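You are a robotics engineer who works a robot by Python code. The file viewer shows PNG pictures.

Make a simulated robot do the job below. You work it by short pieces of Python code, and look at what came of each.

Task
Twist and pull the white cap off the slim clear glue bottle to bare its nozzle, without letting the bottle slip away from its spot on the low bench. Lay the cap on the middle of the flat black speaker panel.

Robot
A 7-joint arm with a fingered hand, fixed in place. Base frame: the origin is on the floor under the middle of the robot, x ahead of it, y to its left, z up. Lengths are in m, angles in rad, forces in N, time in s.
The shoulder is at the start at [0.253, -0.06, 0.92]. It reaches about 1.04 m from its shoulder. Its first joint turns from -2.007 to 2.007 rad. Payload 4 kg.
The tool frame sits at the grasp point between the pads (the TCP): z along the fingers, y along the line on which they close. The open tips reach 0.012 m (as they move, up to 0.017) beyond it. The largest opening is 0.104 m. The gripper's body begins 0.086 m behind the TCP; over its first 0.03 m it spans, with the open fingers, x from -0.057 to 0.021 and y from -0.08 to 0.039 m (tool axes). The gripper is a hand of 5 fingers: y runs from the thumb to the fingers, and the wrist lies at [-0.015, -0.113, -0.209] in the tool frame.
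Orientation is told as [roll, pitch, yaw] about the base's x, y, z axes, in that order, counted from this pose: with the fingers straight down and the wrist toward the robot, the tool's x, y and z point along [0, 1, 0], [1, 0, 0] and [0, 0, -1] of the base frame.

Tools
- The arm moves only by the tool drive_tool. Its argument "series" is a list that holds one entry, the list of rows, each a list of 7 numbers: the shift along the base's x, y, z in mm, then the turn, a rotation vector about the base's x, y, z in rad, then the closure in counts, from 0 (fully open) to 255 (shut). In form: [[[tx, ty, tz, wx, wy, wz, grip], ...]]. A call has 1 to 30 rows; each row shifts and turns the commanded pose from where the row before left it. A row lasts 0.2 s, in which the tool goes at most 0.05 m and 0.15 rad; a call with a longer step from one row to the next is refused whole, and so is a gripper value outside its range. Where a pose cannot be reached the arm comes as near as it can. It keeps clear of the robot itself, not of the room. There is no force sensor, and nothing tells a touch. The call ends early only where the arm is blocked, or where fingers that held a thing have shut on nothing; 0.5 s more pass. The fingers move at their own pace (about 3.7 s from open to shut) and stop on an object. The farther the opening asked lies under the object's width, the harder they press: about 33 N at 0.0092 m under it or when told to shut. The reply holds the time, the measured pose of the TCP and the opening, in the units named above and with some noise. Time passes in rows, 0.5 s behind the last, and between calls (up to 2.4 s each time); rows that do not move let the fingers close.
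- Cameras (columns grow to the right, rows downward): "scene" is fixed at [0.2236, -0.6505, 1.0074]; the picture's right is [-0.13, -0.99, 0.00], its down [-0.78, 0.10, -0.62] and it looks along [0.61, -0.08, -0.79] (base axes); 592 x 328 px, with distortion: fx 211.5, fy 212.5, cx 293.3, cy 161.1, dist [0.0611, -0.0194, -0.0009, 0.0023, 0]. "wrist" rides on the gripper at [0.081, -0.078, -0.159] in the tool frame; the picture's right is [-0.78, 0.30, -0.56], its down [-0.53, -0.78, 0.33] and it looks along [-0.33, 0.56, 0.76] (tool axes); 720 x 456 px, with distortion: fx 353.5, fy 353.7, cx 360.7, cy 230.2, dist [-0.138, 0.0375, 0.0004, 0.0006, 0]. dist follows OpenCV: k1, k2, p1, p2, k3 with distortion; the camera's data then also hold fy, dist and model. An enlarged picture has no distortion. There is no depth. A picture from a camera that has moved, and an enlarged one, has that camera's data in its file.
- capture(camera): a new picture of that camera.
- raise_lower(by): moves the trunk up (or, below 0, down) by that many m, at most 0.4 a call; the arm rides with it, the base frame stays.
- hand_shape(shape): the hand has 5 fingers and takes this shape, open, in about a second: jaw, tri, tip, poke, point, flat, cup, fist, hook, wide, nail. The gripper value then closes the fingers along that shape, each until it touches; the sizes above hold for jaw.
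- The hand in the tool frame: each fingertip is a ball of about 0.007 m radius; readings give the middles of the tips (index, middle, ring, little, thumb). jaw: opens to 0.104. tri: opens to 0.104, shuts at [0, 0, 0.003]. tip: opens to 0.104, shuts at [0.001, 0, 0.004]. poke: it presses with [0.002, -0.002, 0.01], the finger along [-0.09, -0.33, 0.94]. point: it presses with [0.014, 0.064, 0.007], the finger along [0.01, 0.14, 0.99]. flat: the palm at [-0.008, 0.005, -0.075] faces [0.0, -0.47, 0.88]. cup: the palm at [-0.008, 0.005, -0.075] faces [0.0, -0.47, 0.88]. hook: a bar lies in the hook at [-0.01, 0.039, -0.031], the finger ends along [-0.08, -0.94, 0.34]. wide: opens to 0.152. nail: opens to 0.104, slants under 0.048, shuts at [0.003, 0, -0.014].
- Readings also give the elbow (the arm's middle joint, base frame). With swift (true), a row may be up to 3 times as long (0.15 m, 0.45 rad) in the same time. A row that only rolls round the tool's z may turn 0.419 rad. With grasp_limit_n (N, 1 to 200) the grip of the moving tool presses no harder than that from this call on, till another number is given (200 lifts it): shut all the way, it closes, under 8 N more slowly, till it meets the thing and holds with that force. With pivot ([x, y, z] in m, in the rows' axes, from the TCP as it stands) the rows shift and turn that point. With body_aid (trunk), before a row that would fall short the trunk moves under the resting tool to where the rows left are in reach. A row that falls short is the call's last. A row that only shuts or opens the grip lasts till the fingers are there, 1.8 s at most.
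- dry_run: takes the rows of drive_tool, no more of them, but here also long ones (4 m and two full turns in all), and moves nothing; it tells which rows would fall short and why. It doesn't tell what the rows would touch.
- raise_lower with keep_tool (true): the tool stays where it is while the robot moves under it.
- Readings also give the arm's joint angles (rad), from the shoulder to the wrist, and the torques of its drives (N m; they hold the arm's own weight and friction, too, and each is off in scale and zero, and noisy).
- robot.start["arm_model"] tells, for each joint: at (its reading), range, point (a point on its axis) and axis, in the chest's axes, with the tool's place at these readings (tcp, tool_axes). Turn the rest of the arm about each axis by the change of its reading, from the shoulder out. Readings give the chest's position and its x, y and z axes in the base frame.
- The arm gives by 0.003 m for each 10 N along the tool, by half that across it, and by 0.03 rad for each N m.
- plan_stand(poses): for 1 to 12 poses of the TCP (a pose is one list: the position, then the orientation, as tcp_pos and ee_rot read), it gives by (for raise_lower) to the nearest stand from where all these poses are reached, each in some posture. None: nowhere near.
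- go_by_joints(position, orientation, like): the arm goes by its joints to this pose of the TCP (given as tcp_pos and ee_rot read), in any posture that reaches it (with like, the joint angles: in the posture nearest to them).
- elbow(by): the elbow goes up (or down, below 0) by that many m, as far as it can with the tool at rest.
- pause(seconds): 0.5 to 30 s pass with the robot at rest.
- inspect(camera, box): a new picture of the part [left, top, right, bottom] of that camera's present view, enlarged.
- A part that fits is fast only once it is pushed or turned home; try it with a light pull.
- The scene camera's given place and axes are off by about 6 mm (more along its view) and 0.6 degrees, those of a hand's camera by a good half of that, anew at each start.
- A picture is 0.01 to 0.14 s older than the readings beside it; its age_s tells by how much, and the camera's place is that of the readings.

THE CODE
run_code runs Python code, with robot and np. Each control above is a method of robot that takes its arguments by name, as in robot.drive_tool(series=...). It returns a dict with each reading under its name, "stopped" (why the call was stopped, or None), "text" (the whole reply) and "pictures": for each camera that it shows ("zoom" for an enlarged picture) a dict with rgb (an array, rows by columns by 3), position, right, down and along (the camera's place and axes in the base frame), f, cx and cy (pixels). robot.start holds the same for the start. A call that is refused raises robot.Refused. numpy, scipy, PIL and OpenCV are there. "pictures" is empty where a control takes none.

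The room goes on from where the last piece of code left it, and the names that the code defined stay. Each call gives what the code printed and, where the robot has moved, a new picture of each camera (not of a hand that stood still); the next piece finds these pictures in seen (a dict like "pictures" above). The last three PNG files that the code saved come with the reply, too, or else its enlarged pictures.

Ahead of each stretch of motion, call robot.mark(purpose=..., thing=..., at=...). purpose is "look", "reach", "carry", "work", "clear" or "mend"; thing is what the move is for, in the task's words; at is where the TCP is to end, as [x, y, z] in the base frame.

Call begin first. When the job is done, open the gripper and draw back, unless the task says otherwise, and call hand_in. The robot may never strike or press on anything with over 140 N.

Request:
begin()

```text
The code runs in /workdir/runs/start0.
clock: 0.0
tcp_pos: [0.2673, -0.4523, 0.6588]
ee_rot: [0.003, 0.0, 0.0]
grip_width: 0.1036
shape: jaw
fingertips: [[0.0054, 0.0574, 0.0029], [-0.011, 0.0599, 0.0041], [-0.0276, 0.0592, 0.0001], [-0.0423, 0.0572, -0.0195], [0.0007, -0.0591, 0.0024]]
joint angles: [1.447, 0.726, -0.428, 2.241, -1.881, -0.972, 0.195]
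joint torques: [-1.33, -21.07, -2.47, -5.43, 0.06, -1.1, 0.39]
elbow: [0.2752, -0.3706, 1.2145]
trunk travel left (down, up): [-0.455, 0.455]
chest position: [0.2537, -0.001, 0.9191]
chest axes: [[1.0, 0.0002, -0.0006], [-0.0002, 1.0, 0.0011], [0.0006, -0.0011, 1.0]]
at 0 s; pictures: scene, wrist
```

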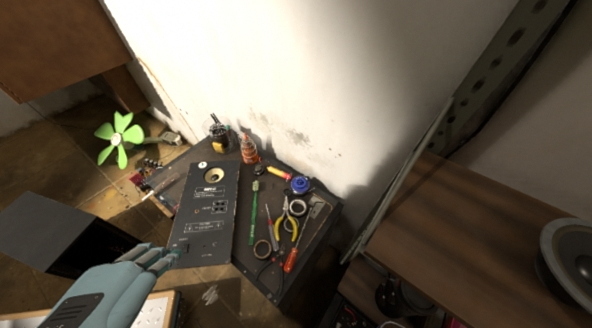

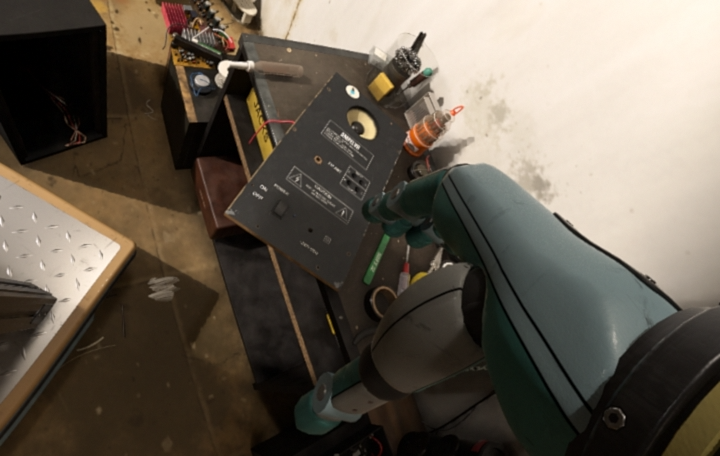

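```python
print({k:v for k,v in robot.start.items() if k not in('pictures',)})
for c,p in robot.start['pictures'].items():
    print(c,{k:v for k,v in p.items() if k!='rgb'})
z1=robot.inspect(camera='scene',box=[150,100,350,300])
z2=robot.inspect(camera='scene',box=[190,105,280,185])
z3=robot.inspect(camera='wrist',box=[340,20,500,180])
```

```text
{'stopped': None, 'text': 'clock: 0.0\ntcp_pos: [0.2673, -0.4523, 0.6588]\nee_rot: [0.003, 0.0, 0.0]\ngrip_width: 0.1036\nshape: jaw\nfingertips: [[0.0054, 0.0574, 0.0029], [-0.011, 0.0599, 0.0041], [-0.0276, 0.0592, 0.0001], [-0.0423, 0.0572, -0.0195], [0.0007, -0.0591, 0.0024]]\njoint angles: [1.447, 0.726, -0.428, 2.241, -1.881, -0.972, 0.195]\njoint torques: [-1.33, -21.07, -2.47, -5.43, 0.06, -1.1, 0.39]\nelbow: [0.2752, -0.3706, 1.2145]\ntrunk travel left (down, up): [-0.455, 0.455]\nchest position: [0.2537, -0.001, 0.9191]\nchest axes: [[1.0, 0.0002, -0.0006], [-0.0002, 1.0, 0.0011], [0.0006, -0.0011, 1.0]]', 'clock': 0.0, 'tcp_pos': [0.2673, -0.4523, 0.6588], 'ee_rot': [0.003, 0.0, 0.0], 'grip_width': 0.1036, 'shape': 'jaw', 'fingertips': [[0.0054, 0.0574, 0.0029], [-0.011, 0.0599, 0.0041], [-0.0276, 0.0592, 0.0001], [-0.0423, 0.0572, -0.0195], [0.0007, -0.0591, 0.0024]], 'joint angles': [1.447, 0.726, -0.428, 2.241, -1.881, -0.972, 0.195], 'joint torques': [-1.33, -21.07, -2.47, -5.43, 0.06, -1.1, 0.39], 'elbow': [0.2752, -0.3706, 1.2145], 'trunk travel left (down, up)': [-0.455, 0.455], 'chest position': [0.2537, -0.001, 0.9191], 'chest axes': [[1.0, 0.0002, -0.0006], [-0.0002, 1.0, 0.0011], [0.0006, -0.0011, 1.0]], 'arm_model': {'at': [1.44723, 0.72553, -0.42778, 2.24153, -1.88164, -0.9718, 0.19548], 'range': [[-1.95477, 1.95477], [-0.31416, 2.70526], [-2.56563, 2.56563], [0.03491, 2.56563], [-2.86234, 2.86234], [-2.00713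, 2.00713], [-3.00197, 3.00197]], 'point': [[-0.0005, -0.0591, -0.0994], [-0.0006, -0.059, 0.0006], [0.0097, -0.1426, 0.0959], [0.0208, -0.367, 0.294], [-0.0218, -0.4251, 0.1896], [-0.1003, -0.4662, -0.0502], [-0.0581, -0.4663, -0.1061]], 'axis': [[0.0006, -0.0011, -1.0], [0.9924, 0.1233, 0.0005], [0.0813, -0.6576, 0.749], [0.9414, -0.1962, -0.2745], [-0.307, -0.161, -0.938], [-0.1548, 0.9809, -0.1177], [0.6024, -0.0007, -0.7982]], 'slides': [False, False, False, False, False, False, False], 'tcp': [0.0134, -0.4514, -0.2594], 'tool_axes': [[0.0002, 1.0, -0.0007], [1.0, -0.0002, 0.0008], [0.0008, -0.0007, -1.0]]}}
scene {'position': array([ 0.2236, -0.6505,  1.0074]), 'right': array([-0.1306, -0.9914,  0.    ]), 'down': array([-0.7793,  0.1027, -0.6181]), 'along': array([ 0.6129, -0.0807, -0.7861]), 'f': 211.5, 'cx': 293.3, 'cy': 161.1, 'fy': 212.5, 'dist': array([ 0.0611, -0.0194, -0.0009,  0.0023,  0.    ]), 'model': 'radial', 'age_s': 0.113}
wrist {'position': array([ 0.1865, -0.3713,  0.8164]), 'right': array([ 0.2957, -0.7769,  0.5558]), 'down': array([-0.7774, -0.5338, -0.3328]), 'along': array([ 0.5552, -0.3337, -0.7618]), 'f': 353.5, 'cx': 360.7, 'cy': 230.2, 'fy': 353.7, 'dist': array([-0.138 ,  0.0375,  0.0004,  0.0006,  0.    ]), 'model': 'radial', 'age_s': 0.123}
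at 0 s; pictures: 002_zoom.png, 003_zoom.png, 004_zoom.png
```

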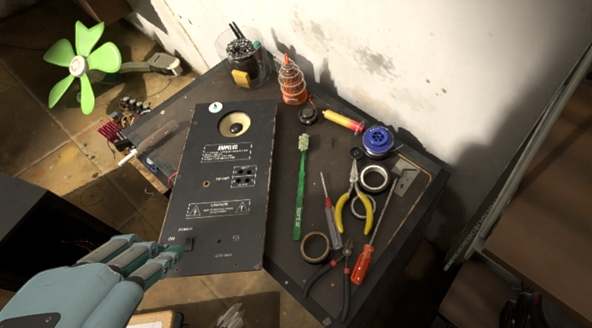

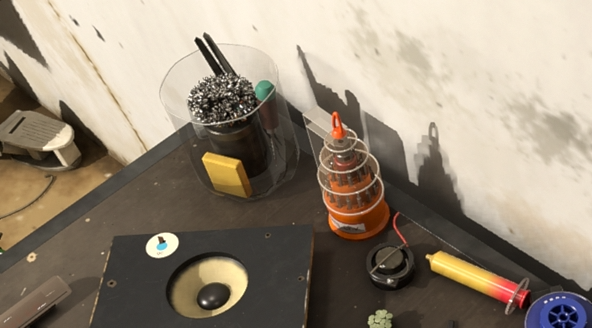

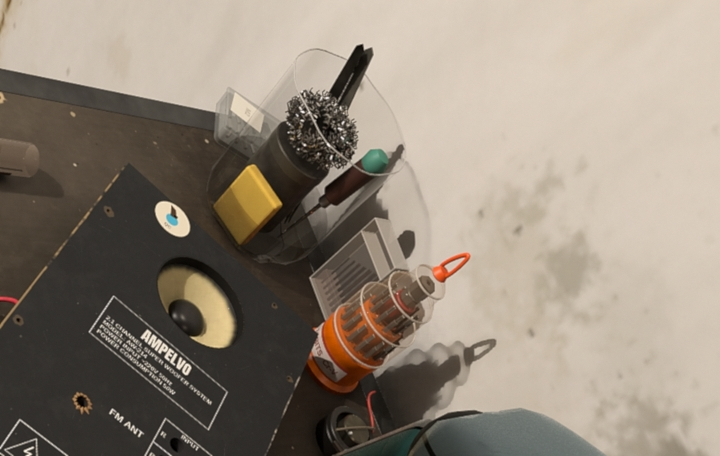

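```python
z1=robot.inspect(camera='scene',box=[125,145,215,215])
z2=robot.inspect(camera='wrist',box=[195,25,325,115])
z3=robot.inspect(camera='wrist',box=[150,0,410,200])
for z in (z1,z2,z3): print({k:v for k,v in z['pictures']['zoom'].items() if k!='rgb'})
```

```text
{'position': array([ 0.2236, -0.6505,  1.0074]), 'right': array([-0.1306, -0.9914,  0.    ]), 'down': array([-0.7793,  0.1027, -0.6181]), 'along': array([ 0.6129, -0.0807, -0.7861]), 'f': 1005.1, 'cx': 870.8, 'cy': 75.3, 'age_s': 0.113}
{'position': array([ 0.1865, -0.3713,  0.8164]), 'right': array([ 0.2957, -0.7769,  0.5558]), 'down': array([-0.7774, -0.5338, -0.3328]), 'along': array([ 0.5552, -0.3337, -0.7618]), 'f': 1540.1, 'cx': 829.8, 'cy': 966.5, 'age_s': 0.123}
{'position': array([ 0.1865, -0.3713,  0.8164]), 'right': array([ 0.2957, -0.7769,  0.5558]), 'down': array([-0.7774, -0.5338, -0.3328]), 'along': array([ 0.5552, -0.3337, -0.7618]), 'f': 716.1, 'cx': 544.1, 'cy': 517.6, 'age_s': 0.123}
at 0 s; pictures: 005_zoom.png, 006_zoom.png, 007_zoom.png
```

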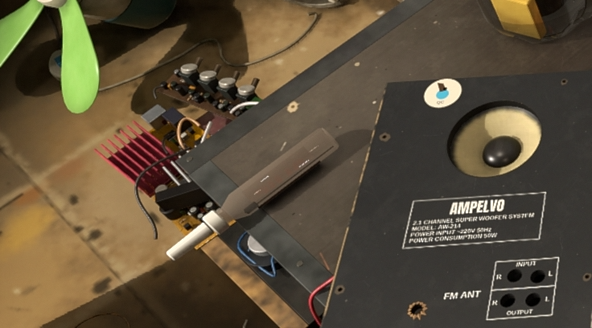

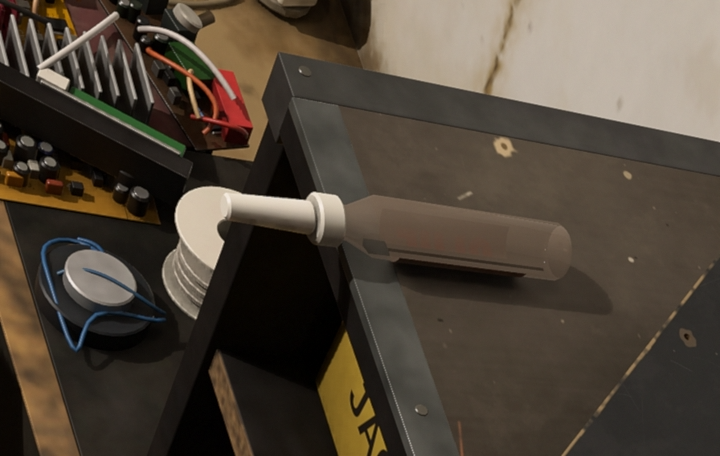

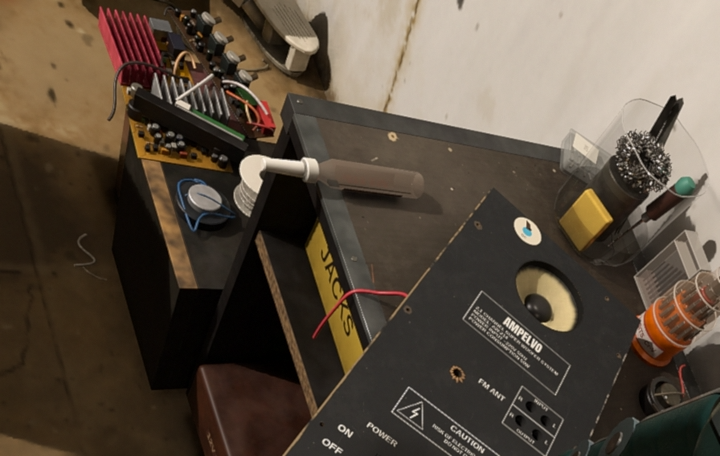

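```python
import cv2
from PIL import Image, ImageDraw
from scipy.spatial.transform import Rotation as R
np.set_printoptions(precision=4,suppress=True)
def ray(p,uv):
    fx=p['f'];fy=p.get('fy',fx)
    if 'dist' in p and p['dist'] is not None:
        K=np.array([[fx,0,p['cx']],[0,fy,p['cy']],[0,0,1]])
        x,y=cv2.undistortPoints(np.array([[uv]],float),K,np.array(p['dist']))[0,0]
    else: x,y=(uv[0]-p['cx'])/fx,(uv[1]-p['cy'])/fy
    d=np.array(p['right'])*x+np.array(p['down'])*y+np.array(p['along'])
    return np.array(p['position']),d/np.linalg.norm(d)
def tri(*obs):
    A=np.zeros((3,3));b=np.zeros(3);rs=[ray(*o) for o in obs]
    for o,d in rs:
        M=np.eye(3)-np.outer(d,d);A+=M;b+=M@o
    X=np.linalg.solve(A,b)
    return X,[round(float(np.linalg.norm(np.cross(X-o,d))),4) for o,d in rs]
def onz(p,uv,z):
    o,d=ray(p,uv);return o+d*(z-o[2])/d[2]
def proj(p,X):
    X=np.atleast_2d(X)-p['position']
    c=np.stack([X@p['right'],X@p['down'],X@p['along']],1)
    fx=p['f'];fy=p.get('fy',fx)
    K=np.array([[fx,0,p['cx']],[0,fy,p['cy']],[0,0,1]])
    d=np.array(p['dist']) if p.get('dist') is not None else np.zeros(5)
    return cv2.projectPoints(c,np.zeros(3),np.zeros(3),K,d)[0][:,0]
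S1=z1['pictures']['zoom'];W1=z2['pictures']['zoom'];W2=z3['pictures']['zoom']
for n,a,b in [('tip',(171,255),(226,206)),('collar',(214,221),(326,218)),('bottom',(328,141),(560,251)),('spot',(293,106),(504,147)),('screw',(385,136),(688,338))]:
    print(n,tri((S1,a),(W1,b)))
for n,a,b in [('sticker',(443,93),(527,230)),('ant',(417,311),(457,373)),('screw2',(340,289),(401,318)),('corner',(388,82),(494,188))]:
    print(n,tri((S1,a),(W2,b)))
za=robot.inspect(camera='scene',box=[135,160,190,200])
zb=robot.inspect(camera='wrist',box=[205,45,275,90])
zc=robot.inspect(camera='wrist',box=[210,60,430,300])
```

```text
tip (array([ 0.5756, -0.2583,  0.4387]), [0.0063, 0.0063])
collar (array([ 0.5949, -0.281 ,  0.4422]), [0.0065, 0.0065])
bottom (array([ 0.6473, -0.342 ,  0.4467]), [0.0052, 0.0052])
spot (array([ 0.6915, -0.3046,  0.432 ]), [0.0064, 0.0064])
screw (array([ 0.6277, -0.3913,  0.4698]), [0.0061, 0.0061])
sticker (array([ 0.6588, -0.4236,  0.4702]), [0.0055, 0.0055])
ant (array([ 0.4998, -0.429 ,  0.4709]), [0.0056, 0.0056])
screw2 (array([ 0.5212, -0.381 ,  0.4622]), [0.0091, 0.0091])
corner (array([ 0.6724, -0.3864,  0.4704]), [0.0061, 0.0061])
at 0 s; pictures: 008_zoom.png, 009_zoom.png, 010_zoom.png
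```

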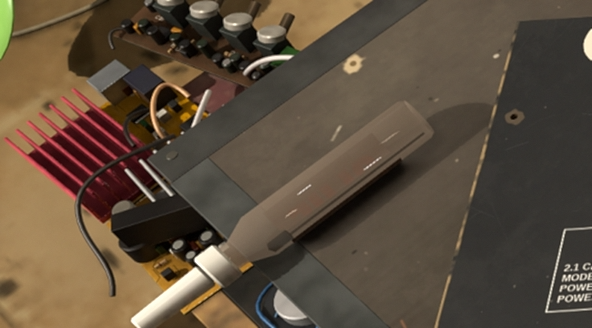

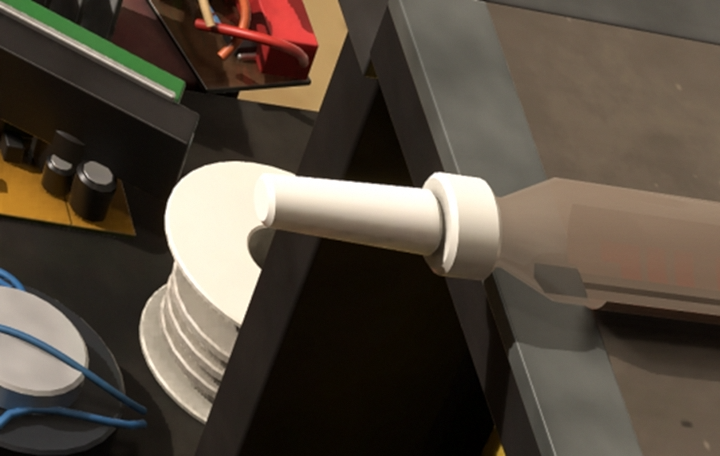

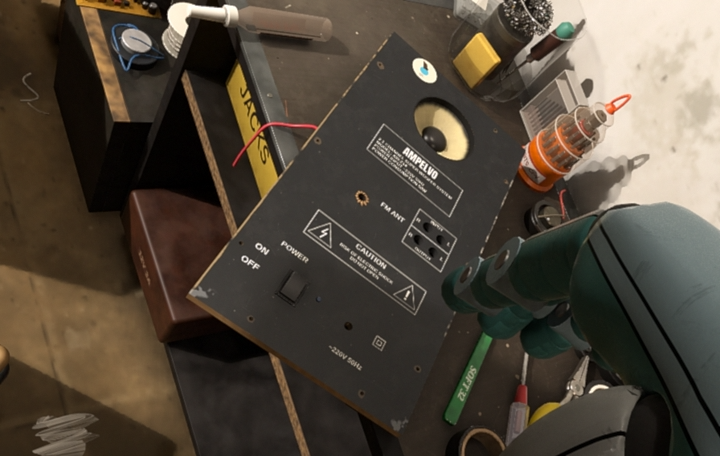

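```python
def enh(z,name,g=0.6,s=2):
    p=z['pictures']['zoom'] if 'pictures' in z else z
    im=(255*(p['rgb']/255.)**g).astype(np.uint8)
    Image.fromarray(im).resize((int(im.shape[1]*s),int(im.shape[0]*s)),Image.LANCZOS).save(name)
    return p
za=robot.inspect(camera='scene',box=[135,162,190,204])
zb=robot.inspect(camera='wrist',box=[240,50,320,100])
zc=robot.inspect(camera='wrist',box=[215,25,300,160])
Sa=enh(za,'a.png');Wb=enh(zb,'b.png');Wc=enh(zc,'c.png')
```

```text
at 0 s; pictures: a.png, b.png, c.png
```

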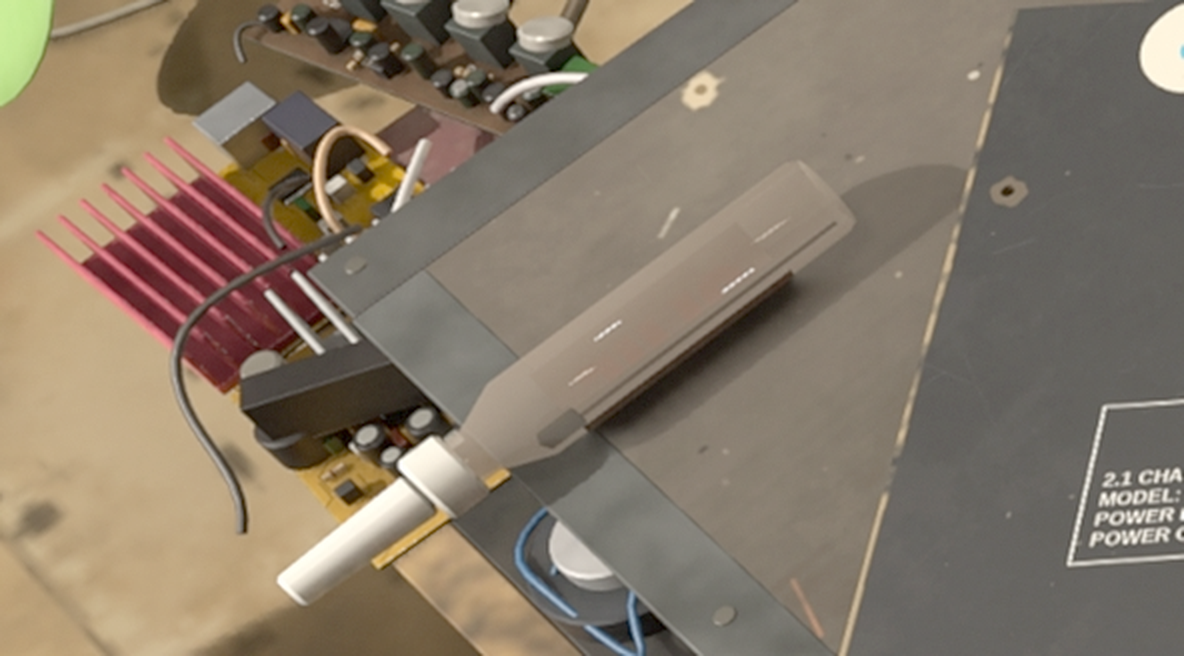

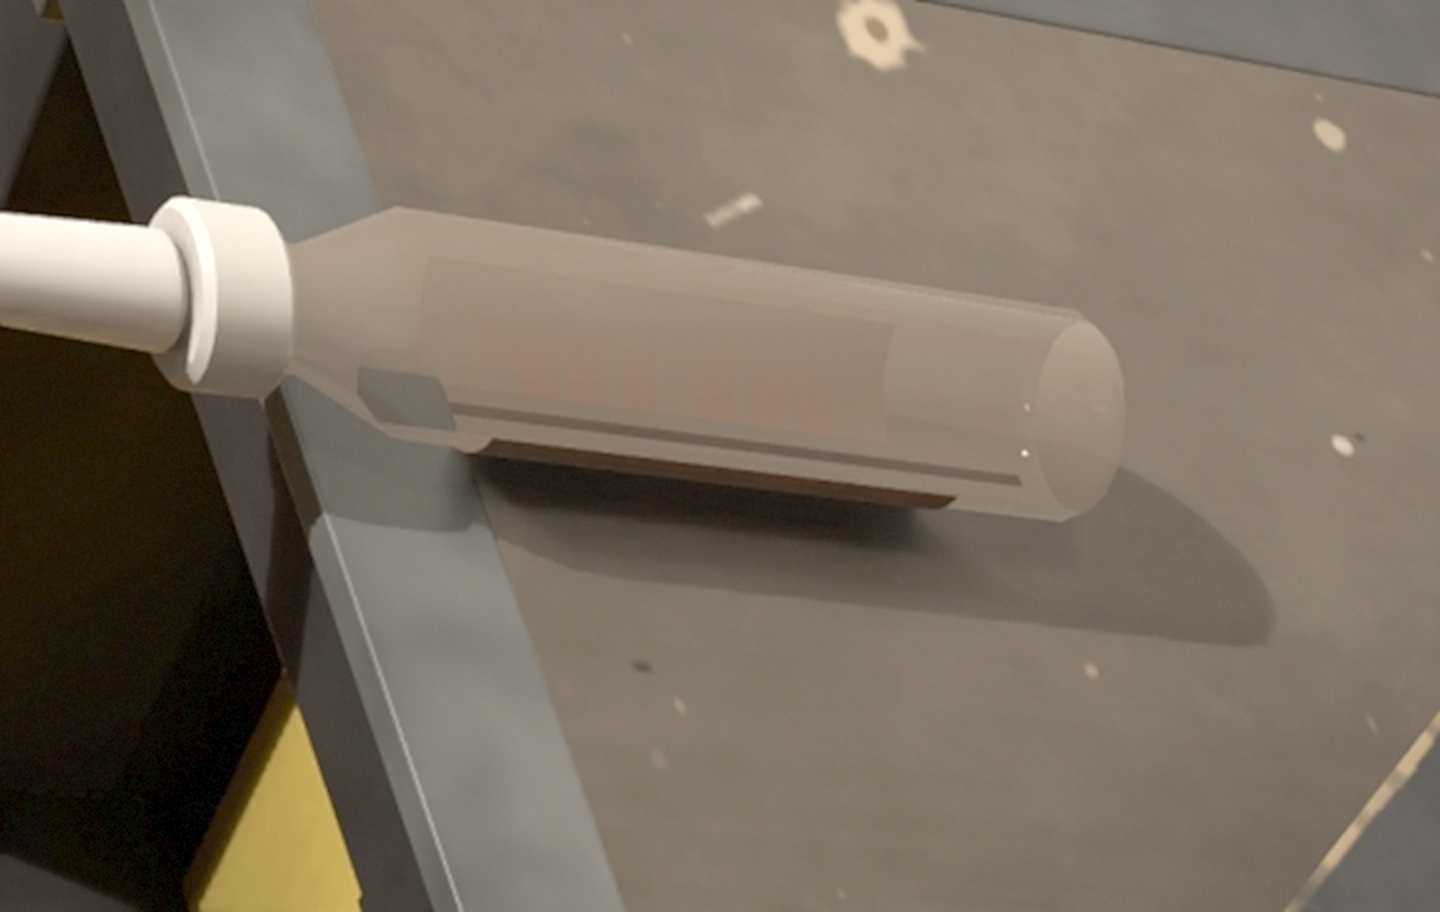

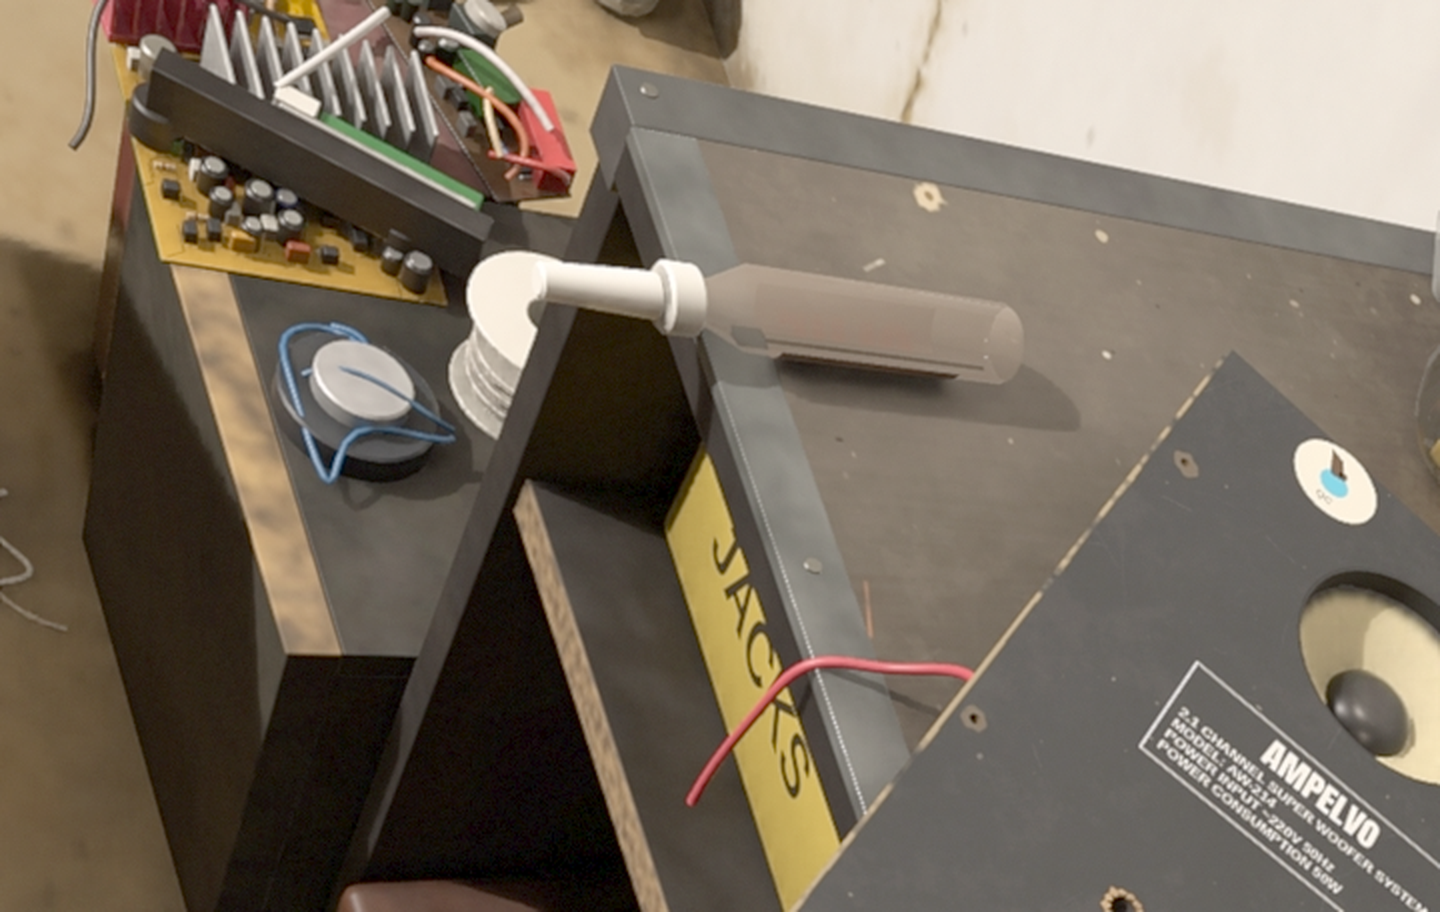

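```python
R0=np.array([[0,1,0],[1,0,0],[0,0,-1.]]).T
def rot(e): return R.from_euler('xyz',e).as_matrix()@R0
def eul(M): return R.from_matrix(M@R0.T).as_euler('xyz')
cmd={'p':np.array(robot.start['tcp_pos']),'R':rot([0,0,0]),'g':0}
def rows_to(p,M,g=None,n=None,frm=None,vmax=0.04,wmax=0.12,ease=True):
    f=frm or cmd
    dp=np.array(p)-f['p'];w=R.from_matrix(M@f['R'].T).as_rotvec()
    g=f['g'] if g is None else g
    if n is None: n=max(2,int(np.ceil(1.5*max(np.linalg.norm(dp)/vmax,np.linalg.norm(w)/wmax))))
    t=np.linspace(0,1,n+1);s=3*t**2-2*t**3 if ease else t
    return [[*(dp*1000*(s[i+1]-s[i])),*(w*(s[i+1]-s[i])),float(round(f['g']+(g-f['g'])*t[i+1]))] for i in range(n)]
log=[]
def drive(rows,**kw):
    rows=[[float(v) for v in r] for r in rows]
    r=robot.drive_tool(series=[rows],**kw)
    for q in rows:
        cmd['p']=cmd['p']+np.array(q[:3])/1000;cmd['R']=R.from_rotvec(q[3:6]).as_matrix()@cmd['R'];cmd['g']=q[6]
    print(r['text']);print('cmd',cmd['p'],eul(cmd['R']),cmd['g'],'stopped',r['stopped'])
    log.append(r);return r
W0=robot.start['pictures']['wrist'];S0=robot.start['pictures']['scene']
# keep sharp start views for later triangulation
Wp0=robot.inspect(camera='wrist',box=[210,60,430,300])['pictures']['zoom']
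Wcap0=robot.inspect(camera='wrist',box=[195,25,325,115])['pictures']['zoom']
a=np.array([-0.65,0.76,0]);a/=np.linalg.norm(a)
Rg=rot([0,0,0.707]);pg=np.array([0.585,-0.27,0.446])
def tw(th,base=None): return R.from_rotvec(a*th).as_matrix()@(Rg if base is None else base)
rr=rows_to(pg+[0,0,.08],tw(-0.3),n=1)+[[0,0,-80,0,0,0,0]]+[[0,0,0,*(a*0.15),0]]*7+[[*(a*50),0,0,0,0]]
print(robot.dry_run(series=[[[float(v) for v in r] for r in rr]])['text'])
Sp=enh(robot.inspect(camera='scene',box=[150,150,260,280]),'a.png',0.7)
enh(Wp0,'b.png',0.7);enh(S0,'c.png',0.7);
```

```text
every row is in reach
fingertips at the last pose, as now bent (base frame): [[0.579, -0.201, 0.405], [0.59, -0.214, 0.403], [0.603, -0.225, 0.406], [0.621, -0.229, 0.421], [0.518, -0.261, 0.485]]
at 0 s; pictures: scene, wrist, a.png, b.png, c.png
```

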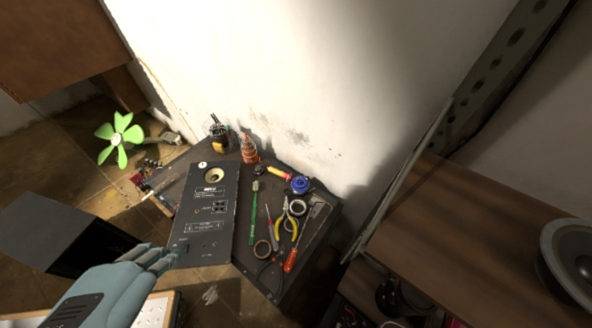

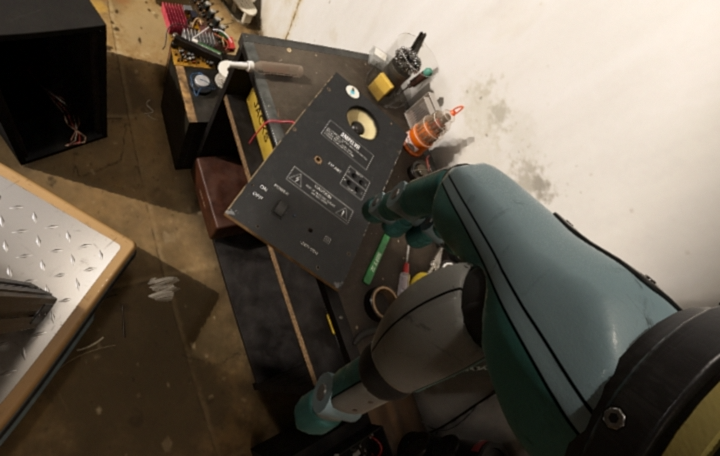

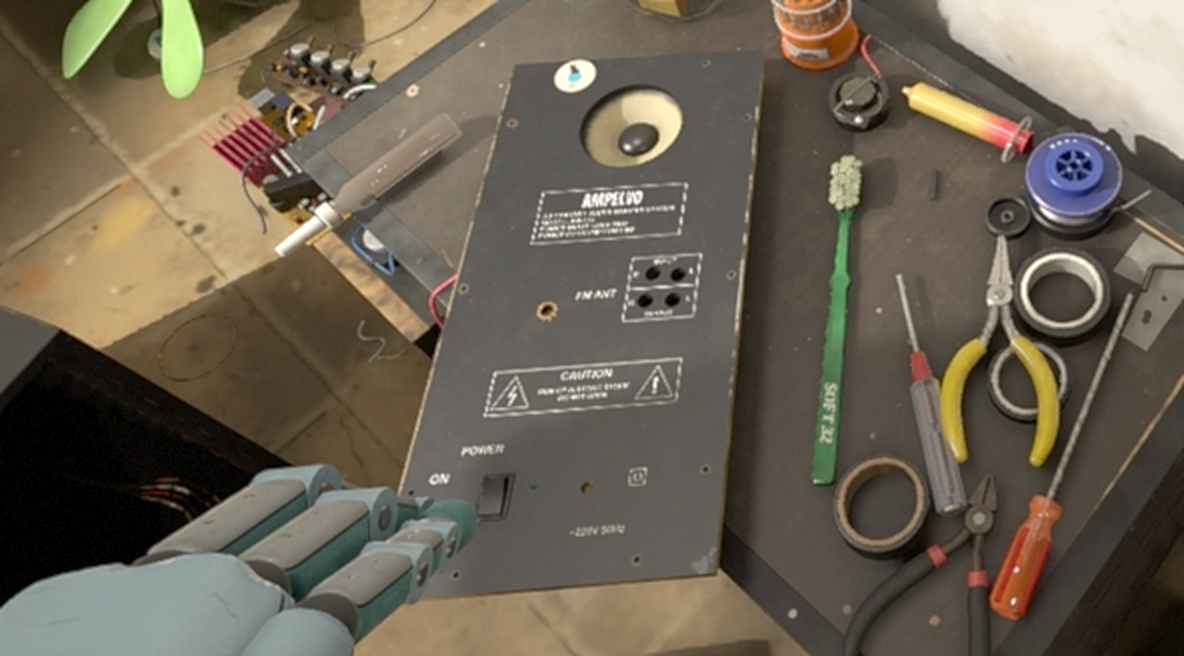

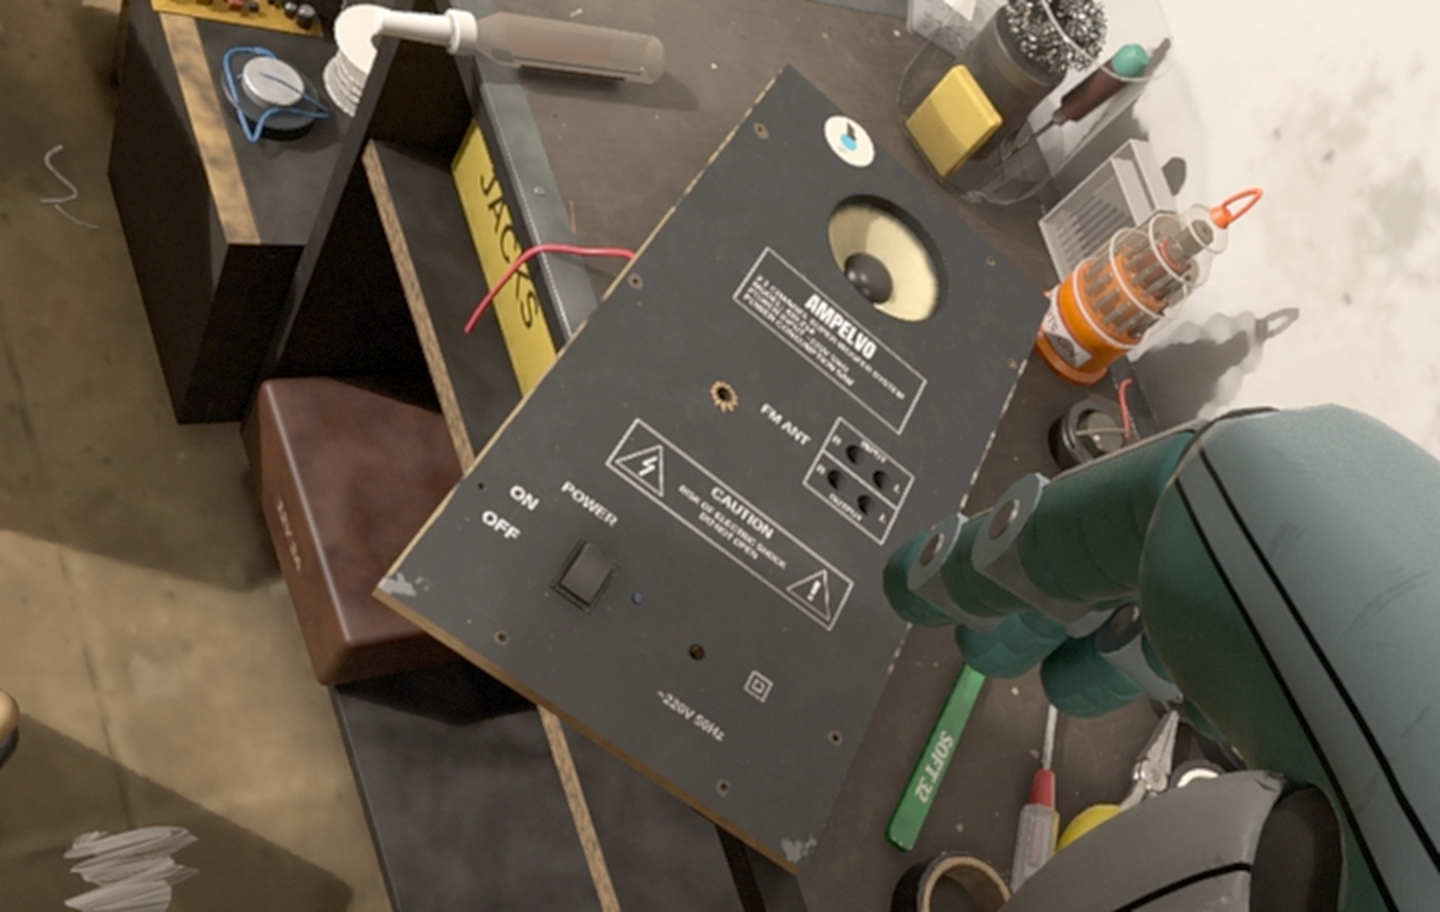

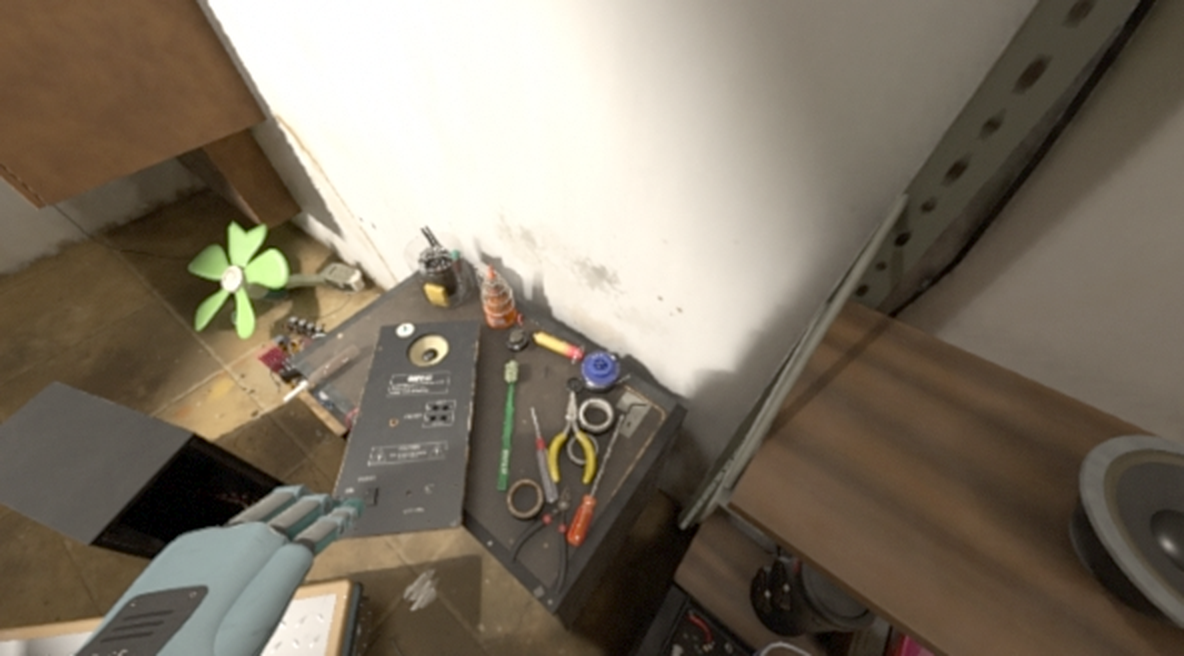

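```python
pre=np.array([0.580,-0.273,0.515])
robot.mark(purpose='reach',thing='white cap of the glue bottle',at=[0.585,-0.27,0.446])
r=robot.hand_shape(shape='tri');print(r['text'])
r=drive(rows_to(pre,tw(-0.25),g=150))
print(r['pictures'].keys())
```

```text
clock: 0.9
tcp_pos: [0.2669, -0.4525, 0.6588]
ee_rot: [0.003, 0.002, 0.0]
grip_width: 0.1023
shape: tri
fingertips: [[0.0085, 0.0583, 0.0029], [-0.01, 0.058, 0.0044], [-0.0245, -0.008, -0.0504], [-0.0372, -0.0076, -0.0558], [0.0007, -0.0591, 0.0024]]
joint angles: [1.447, 0.726, -0.429, 2.241, -1.883, -0.972, 0.197]
joint torques: [-1.73, -20.27, -2.31, -4.58, 0.15, -1.24, 0.46]
elbow: [0.274, -0.3699, 1.2111]
trunk travel left (down, up): [-0.455, 0.455]
chest position: [0.2537, -0.001, 0.9191]
chest axes: [[1.0, 0.0, -0.0006], [0.0, 1.0, 0.0011], [0.0006, -0.0011, 1.0]]
clock: 5.4
tcp_pos: [0.5805, -0.2732, 0.5156]
ee_rot: [0.001, -0.249, 0.703]
grip_width: 0.0406
shape: tri
fingertips: [[0.0084, 0.0276, 0.0037], [-0.0083, 0.0298, 0.0039], [-0.0247, -0.0078, -0.0551], [-0.0364, -0.008, -0.0621], [0.0002, -0.0293, 0.0029]]
joint angles: [1.031, 1.117, 0.038, 2.149, -1.616, -0.848, -0.159]
joint torques: [-0.69, -24.34, 1.32, -2.29, 0.0, -1.14, 0.32]
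elbow: [0.4576, -0.4028, 1.0724]
joints allow a turn about the tool's z of: [6.283, -4.189]
trunk travel left (down, up): [-0.455, 0.455]
chest position: [0.254, -0.001, 0.9193]
chest axes: [[1.0, 0.0, -0.001], [0.0, 1.0, 0.001], [0.001, -0.001, 1.0]]
cmd [ 0.58  -0.273  0.515] [ 0.0001 -0.25    0.707 ] 150.0 stopped None
dict_keys([])
at 5 s; pictures: scene, wrist
```

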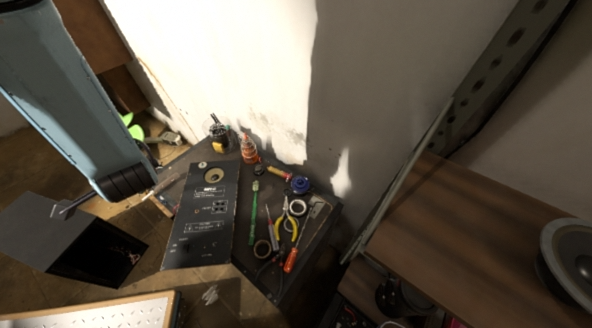

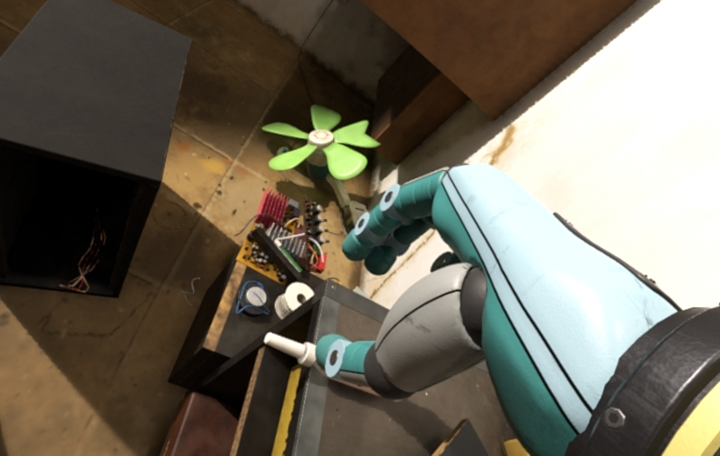

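```python
Wf1=seen['wrist']
Wcap1=enh(robot.inspect(camera='wrist',box=[240,265,380,385]),'a.png',0.8)
Wfin1=enh(robot.inspect(camera='wrist',box=[230,180,480,400]),'b.png',0.7)
enh(Wcap0,'c.png',0.8)
print({k:v for k,v in Wcap1.items() if k!='rgb'})
```

```text
{'position': array([ 0.4384, -0.2866,  0.6502]), 'right': array([ 0.6169, -0.4949,  0.612 ]), 'down': array([-0.1646, -0.8415, -0.5145]), 'along': array([ 0.7697,  0.2167, -0.6006]), 'f': 1274.1, 'cx': 551.4, 'cy': -125.8, 'age_s': 0.109}
at 5 s; pictures: a.png, b.png, c.png
```

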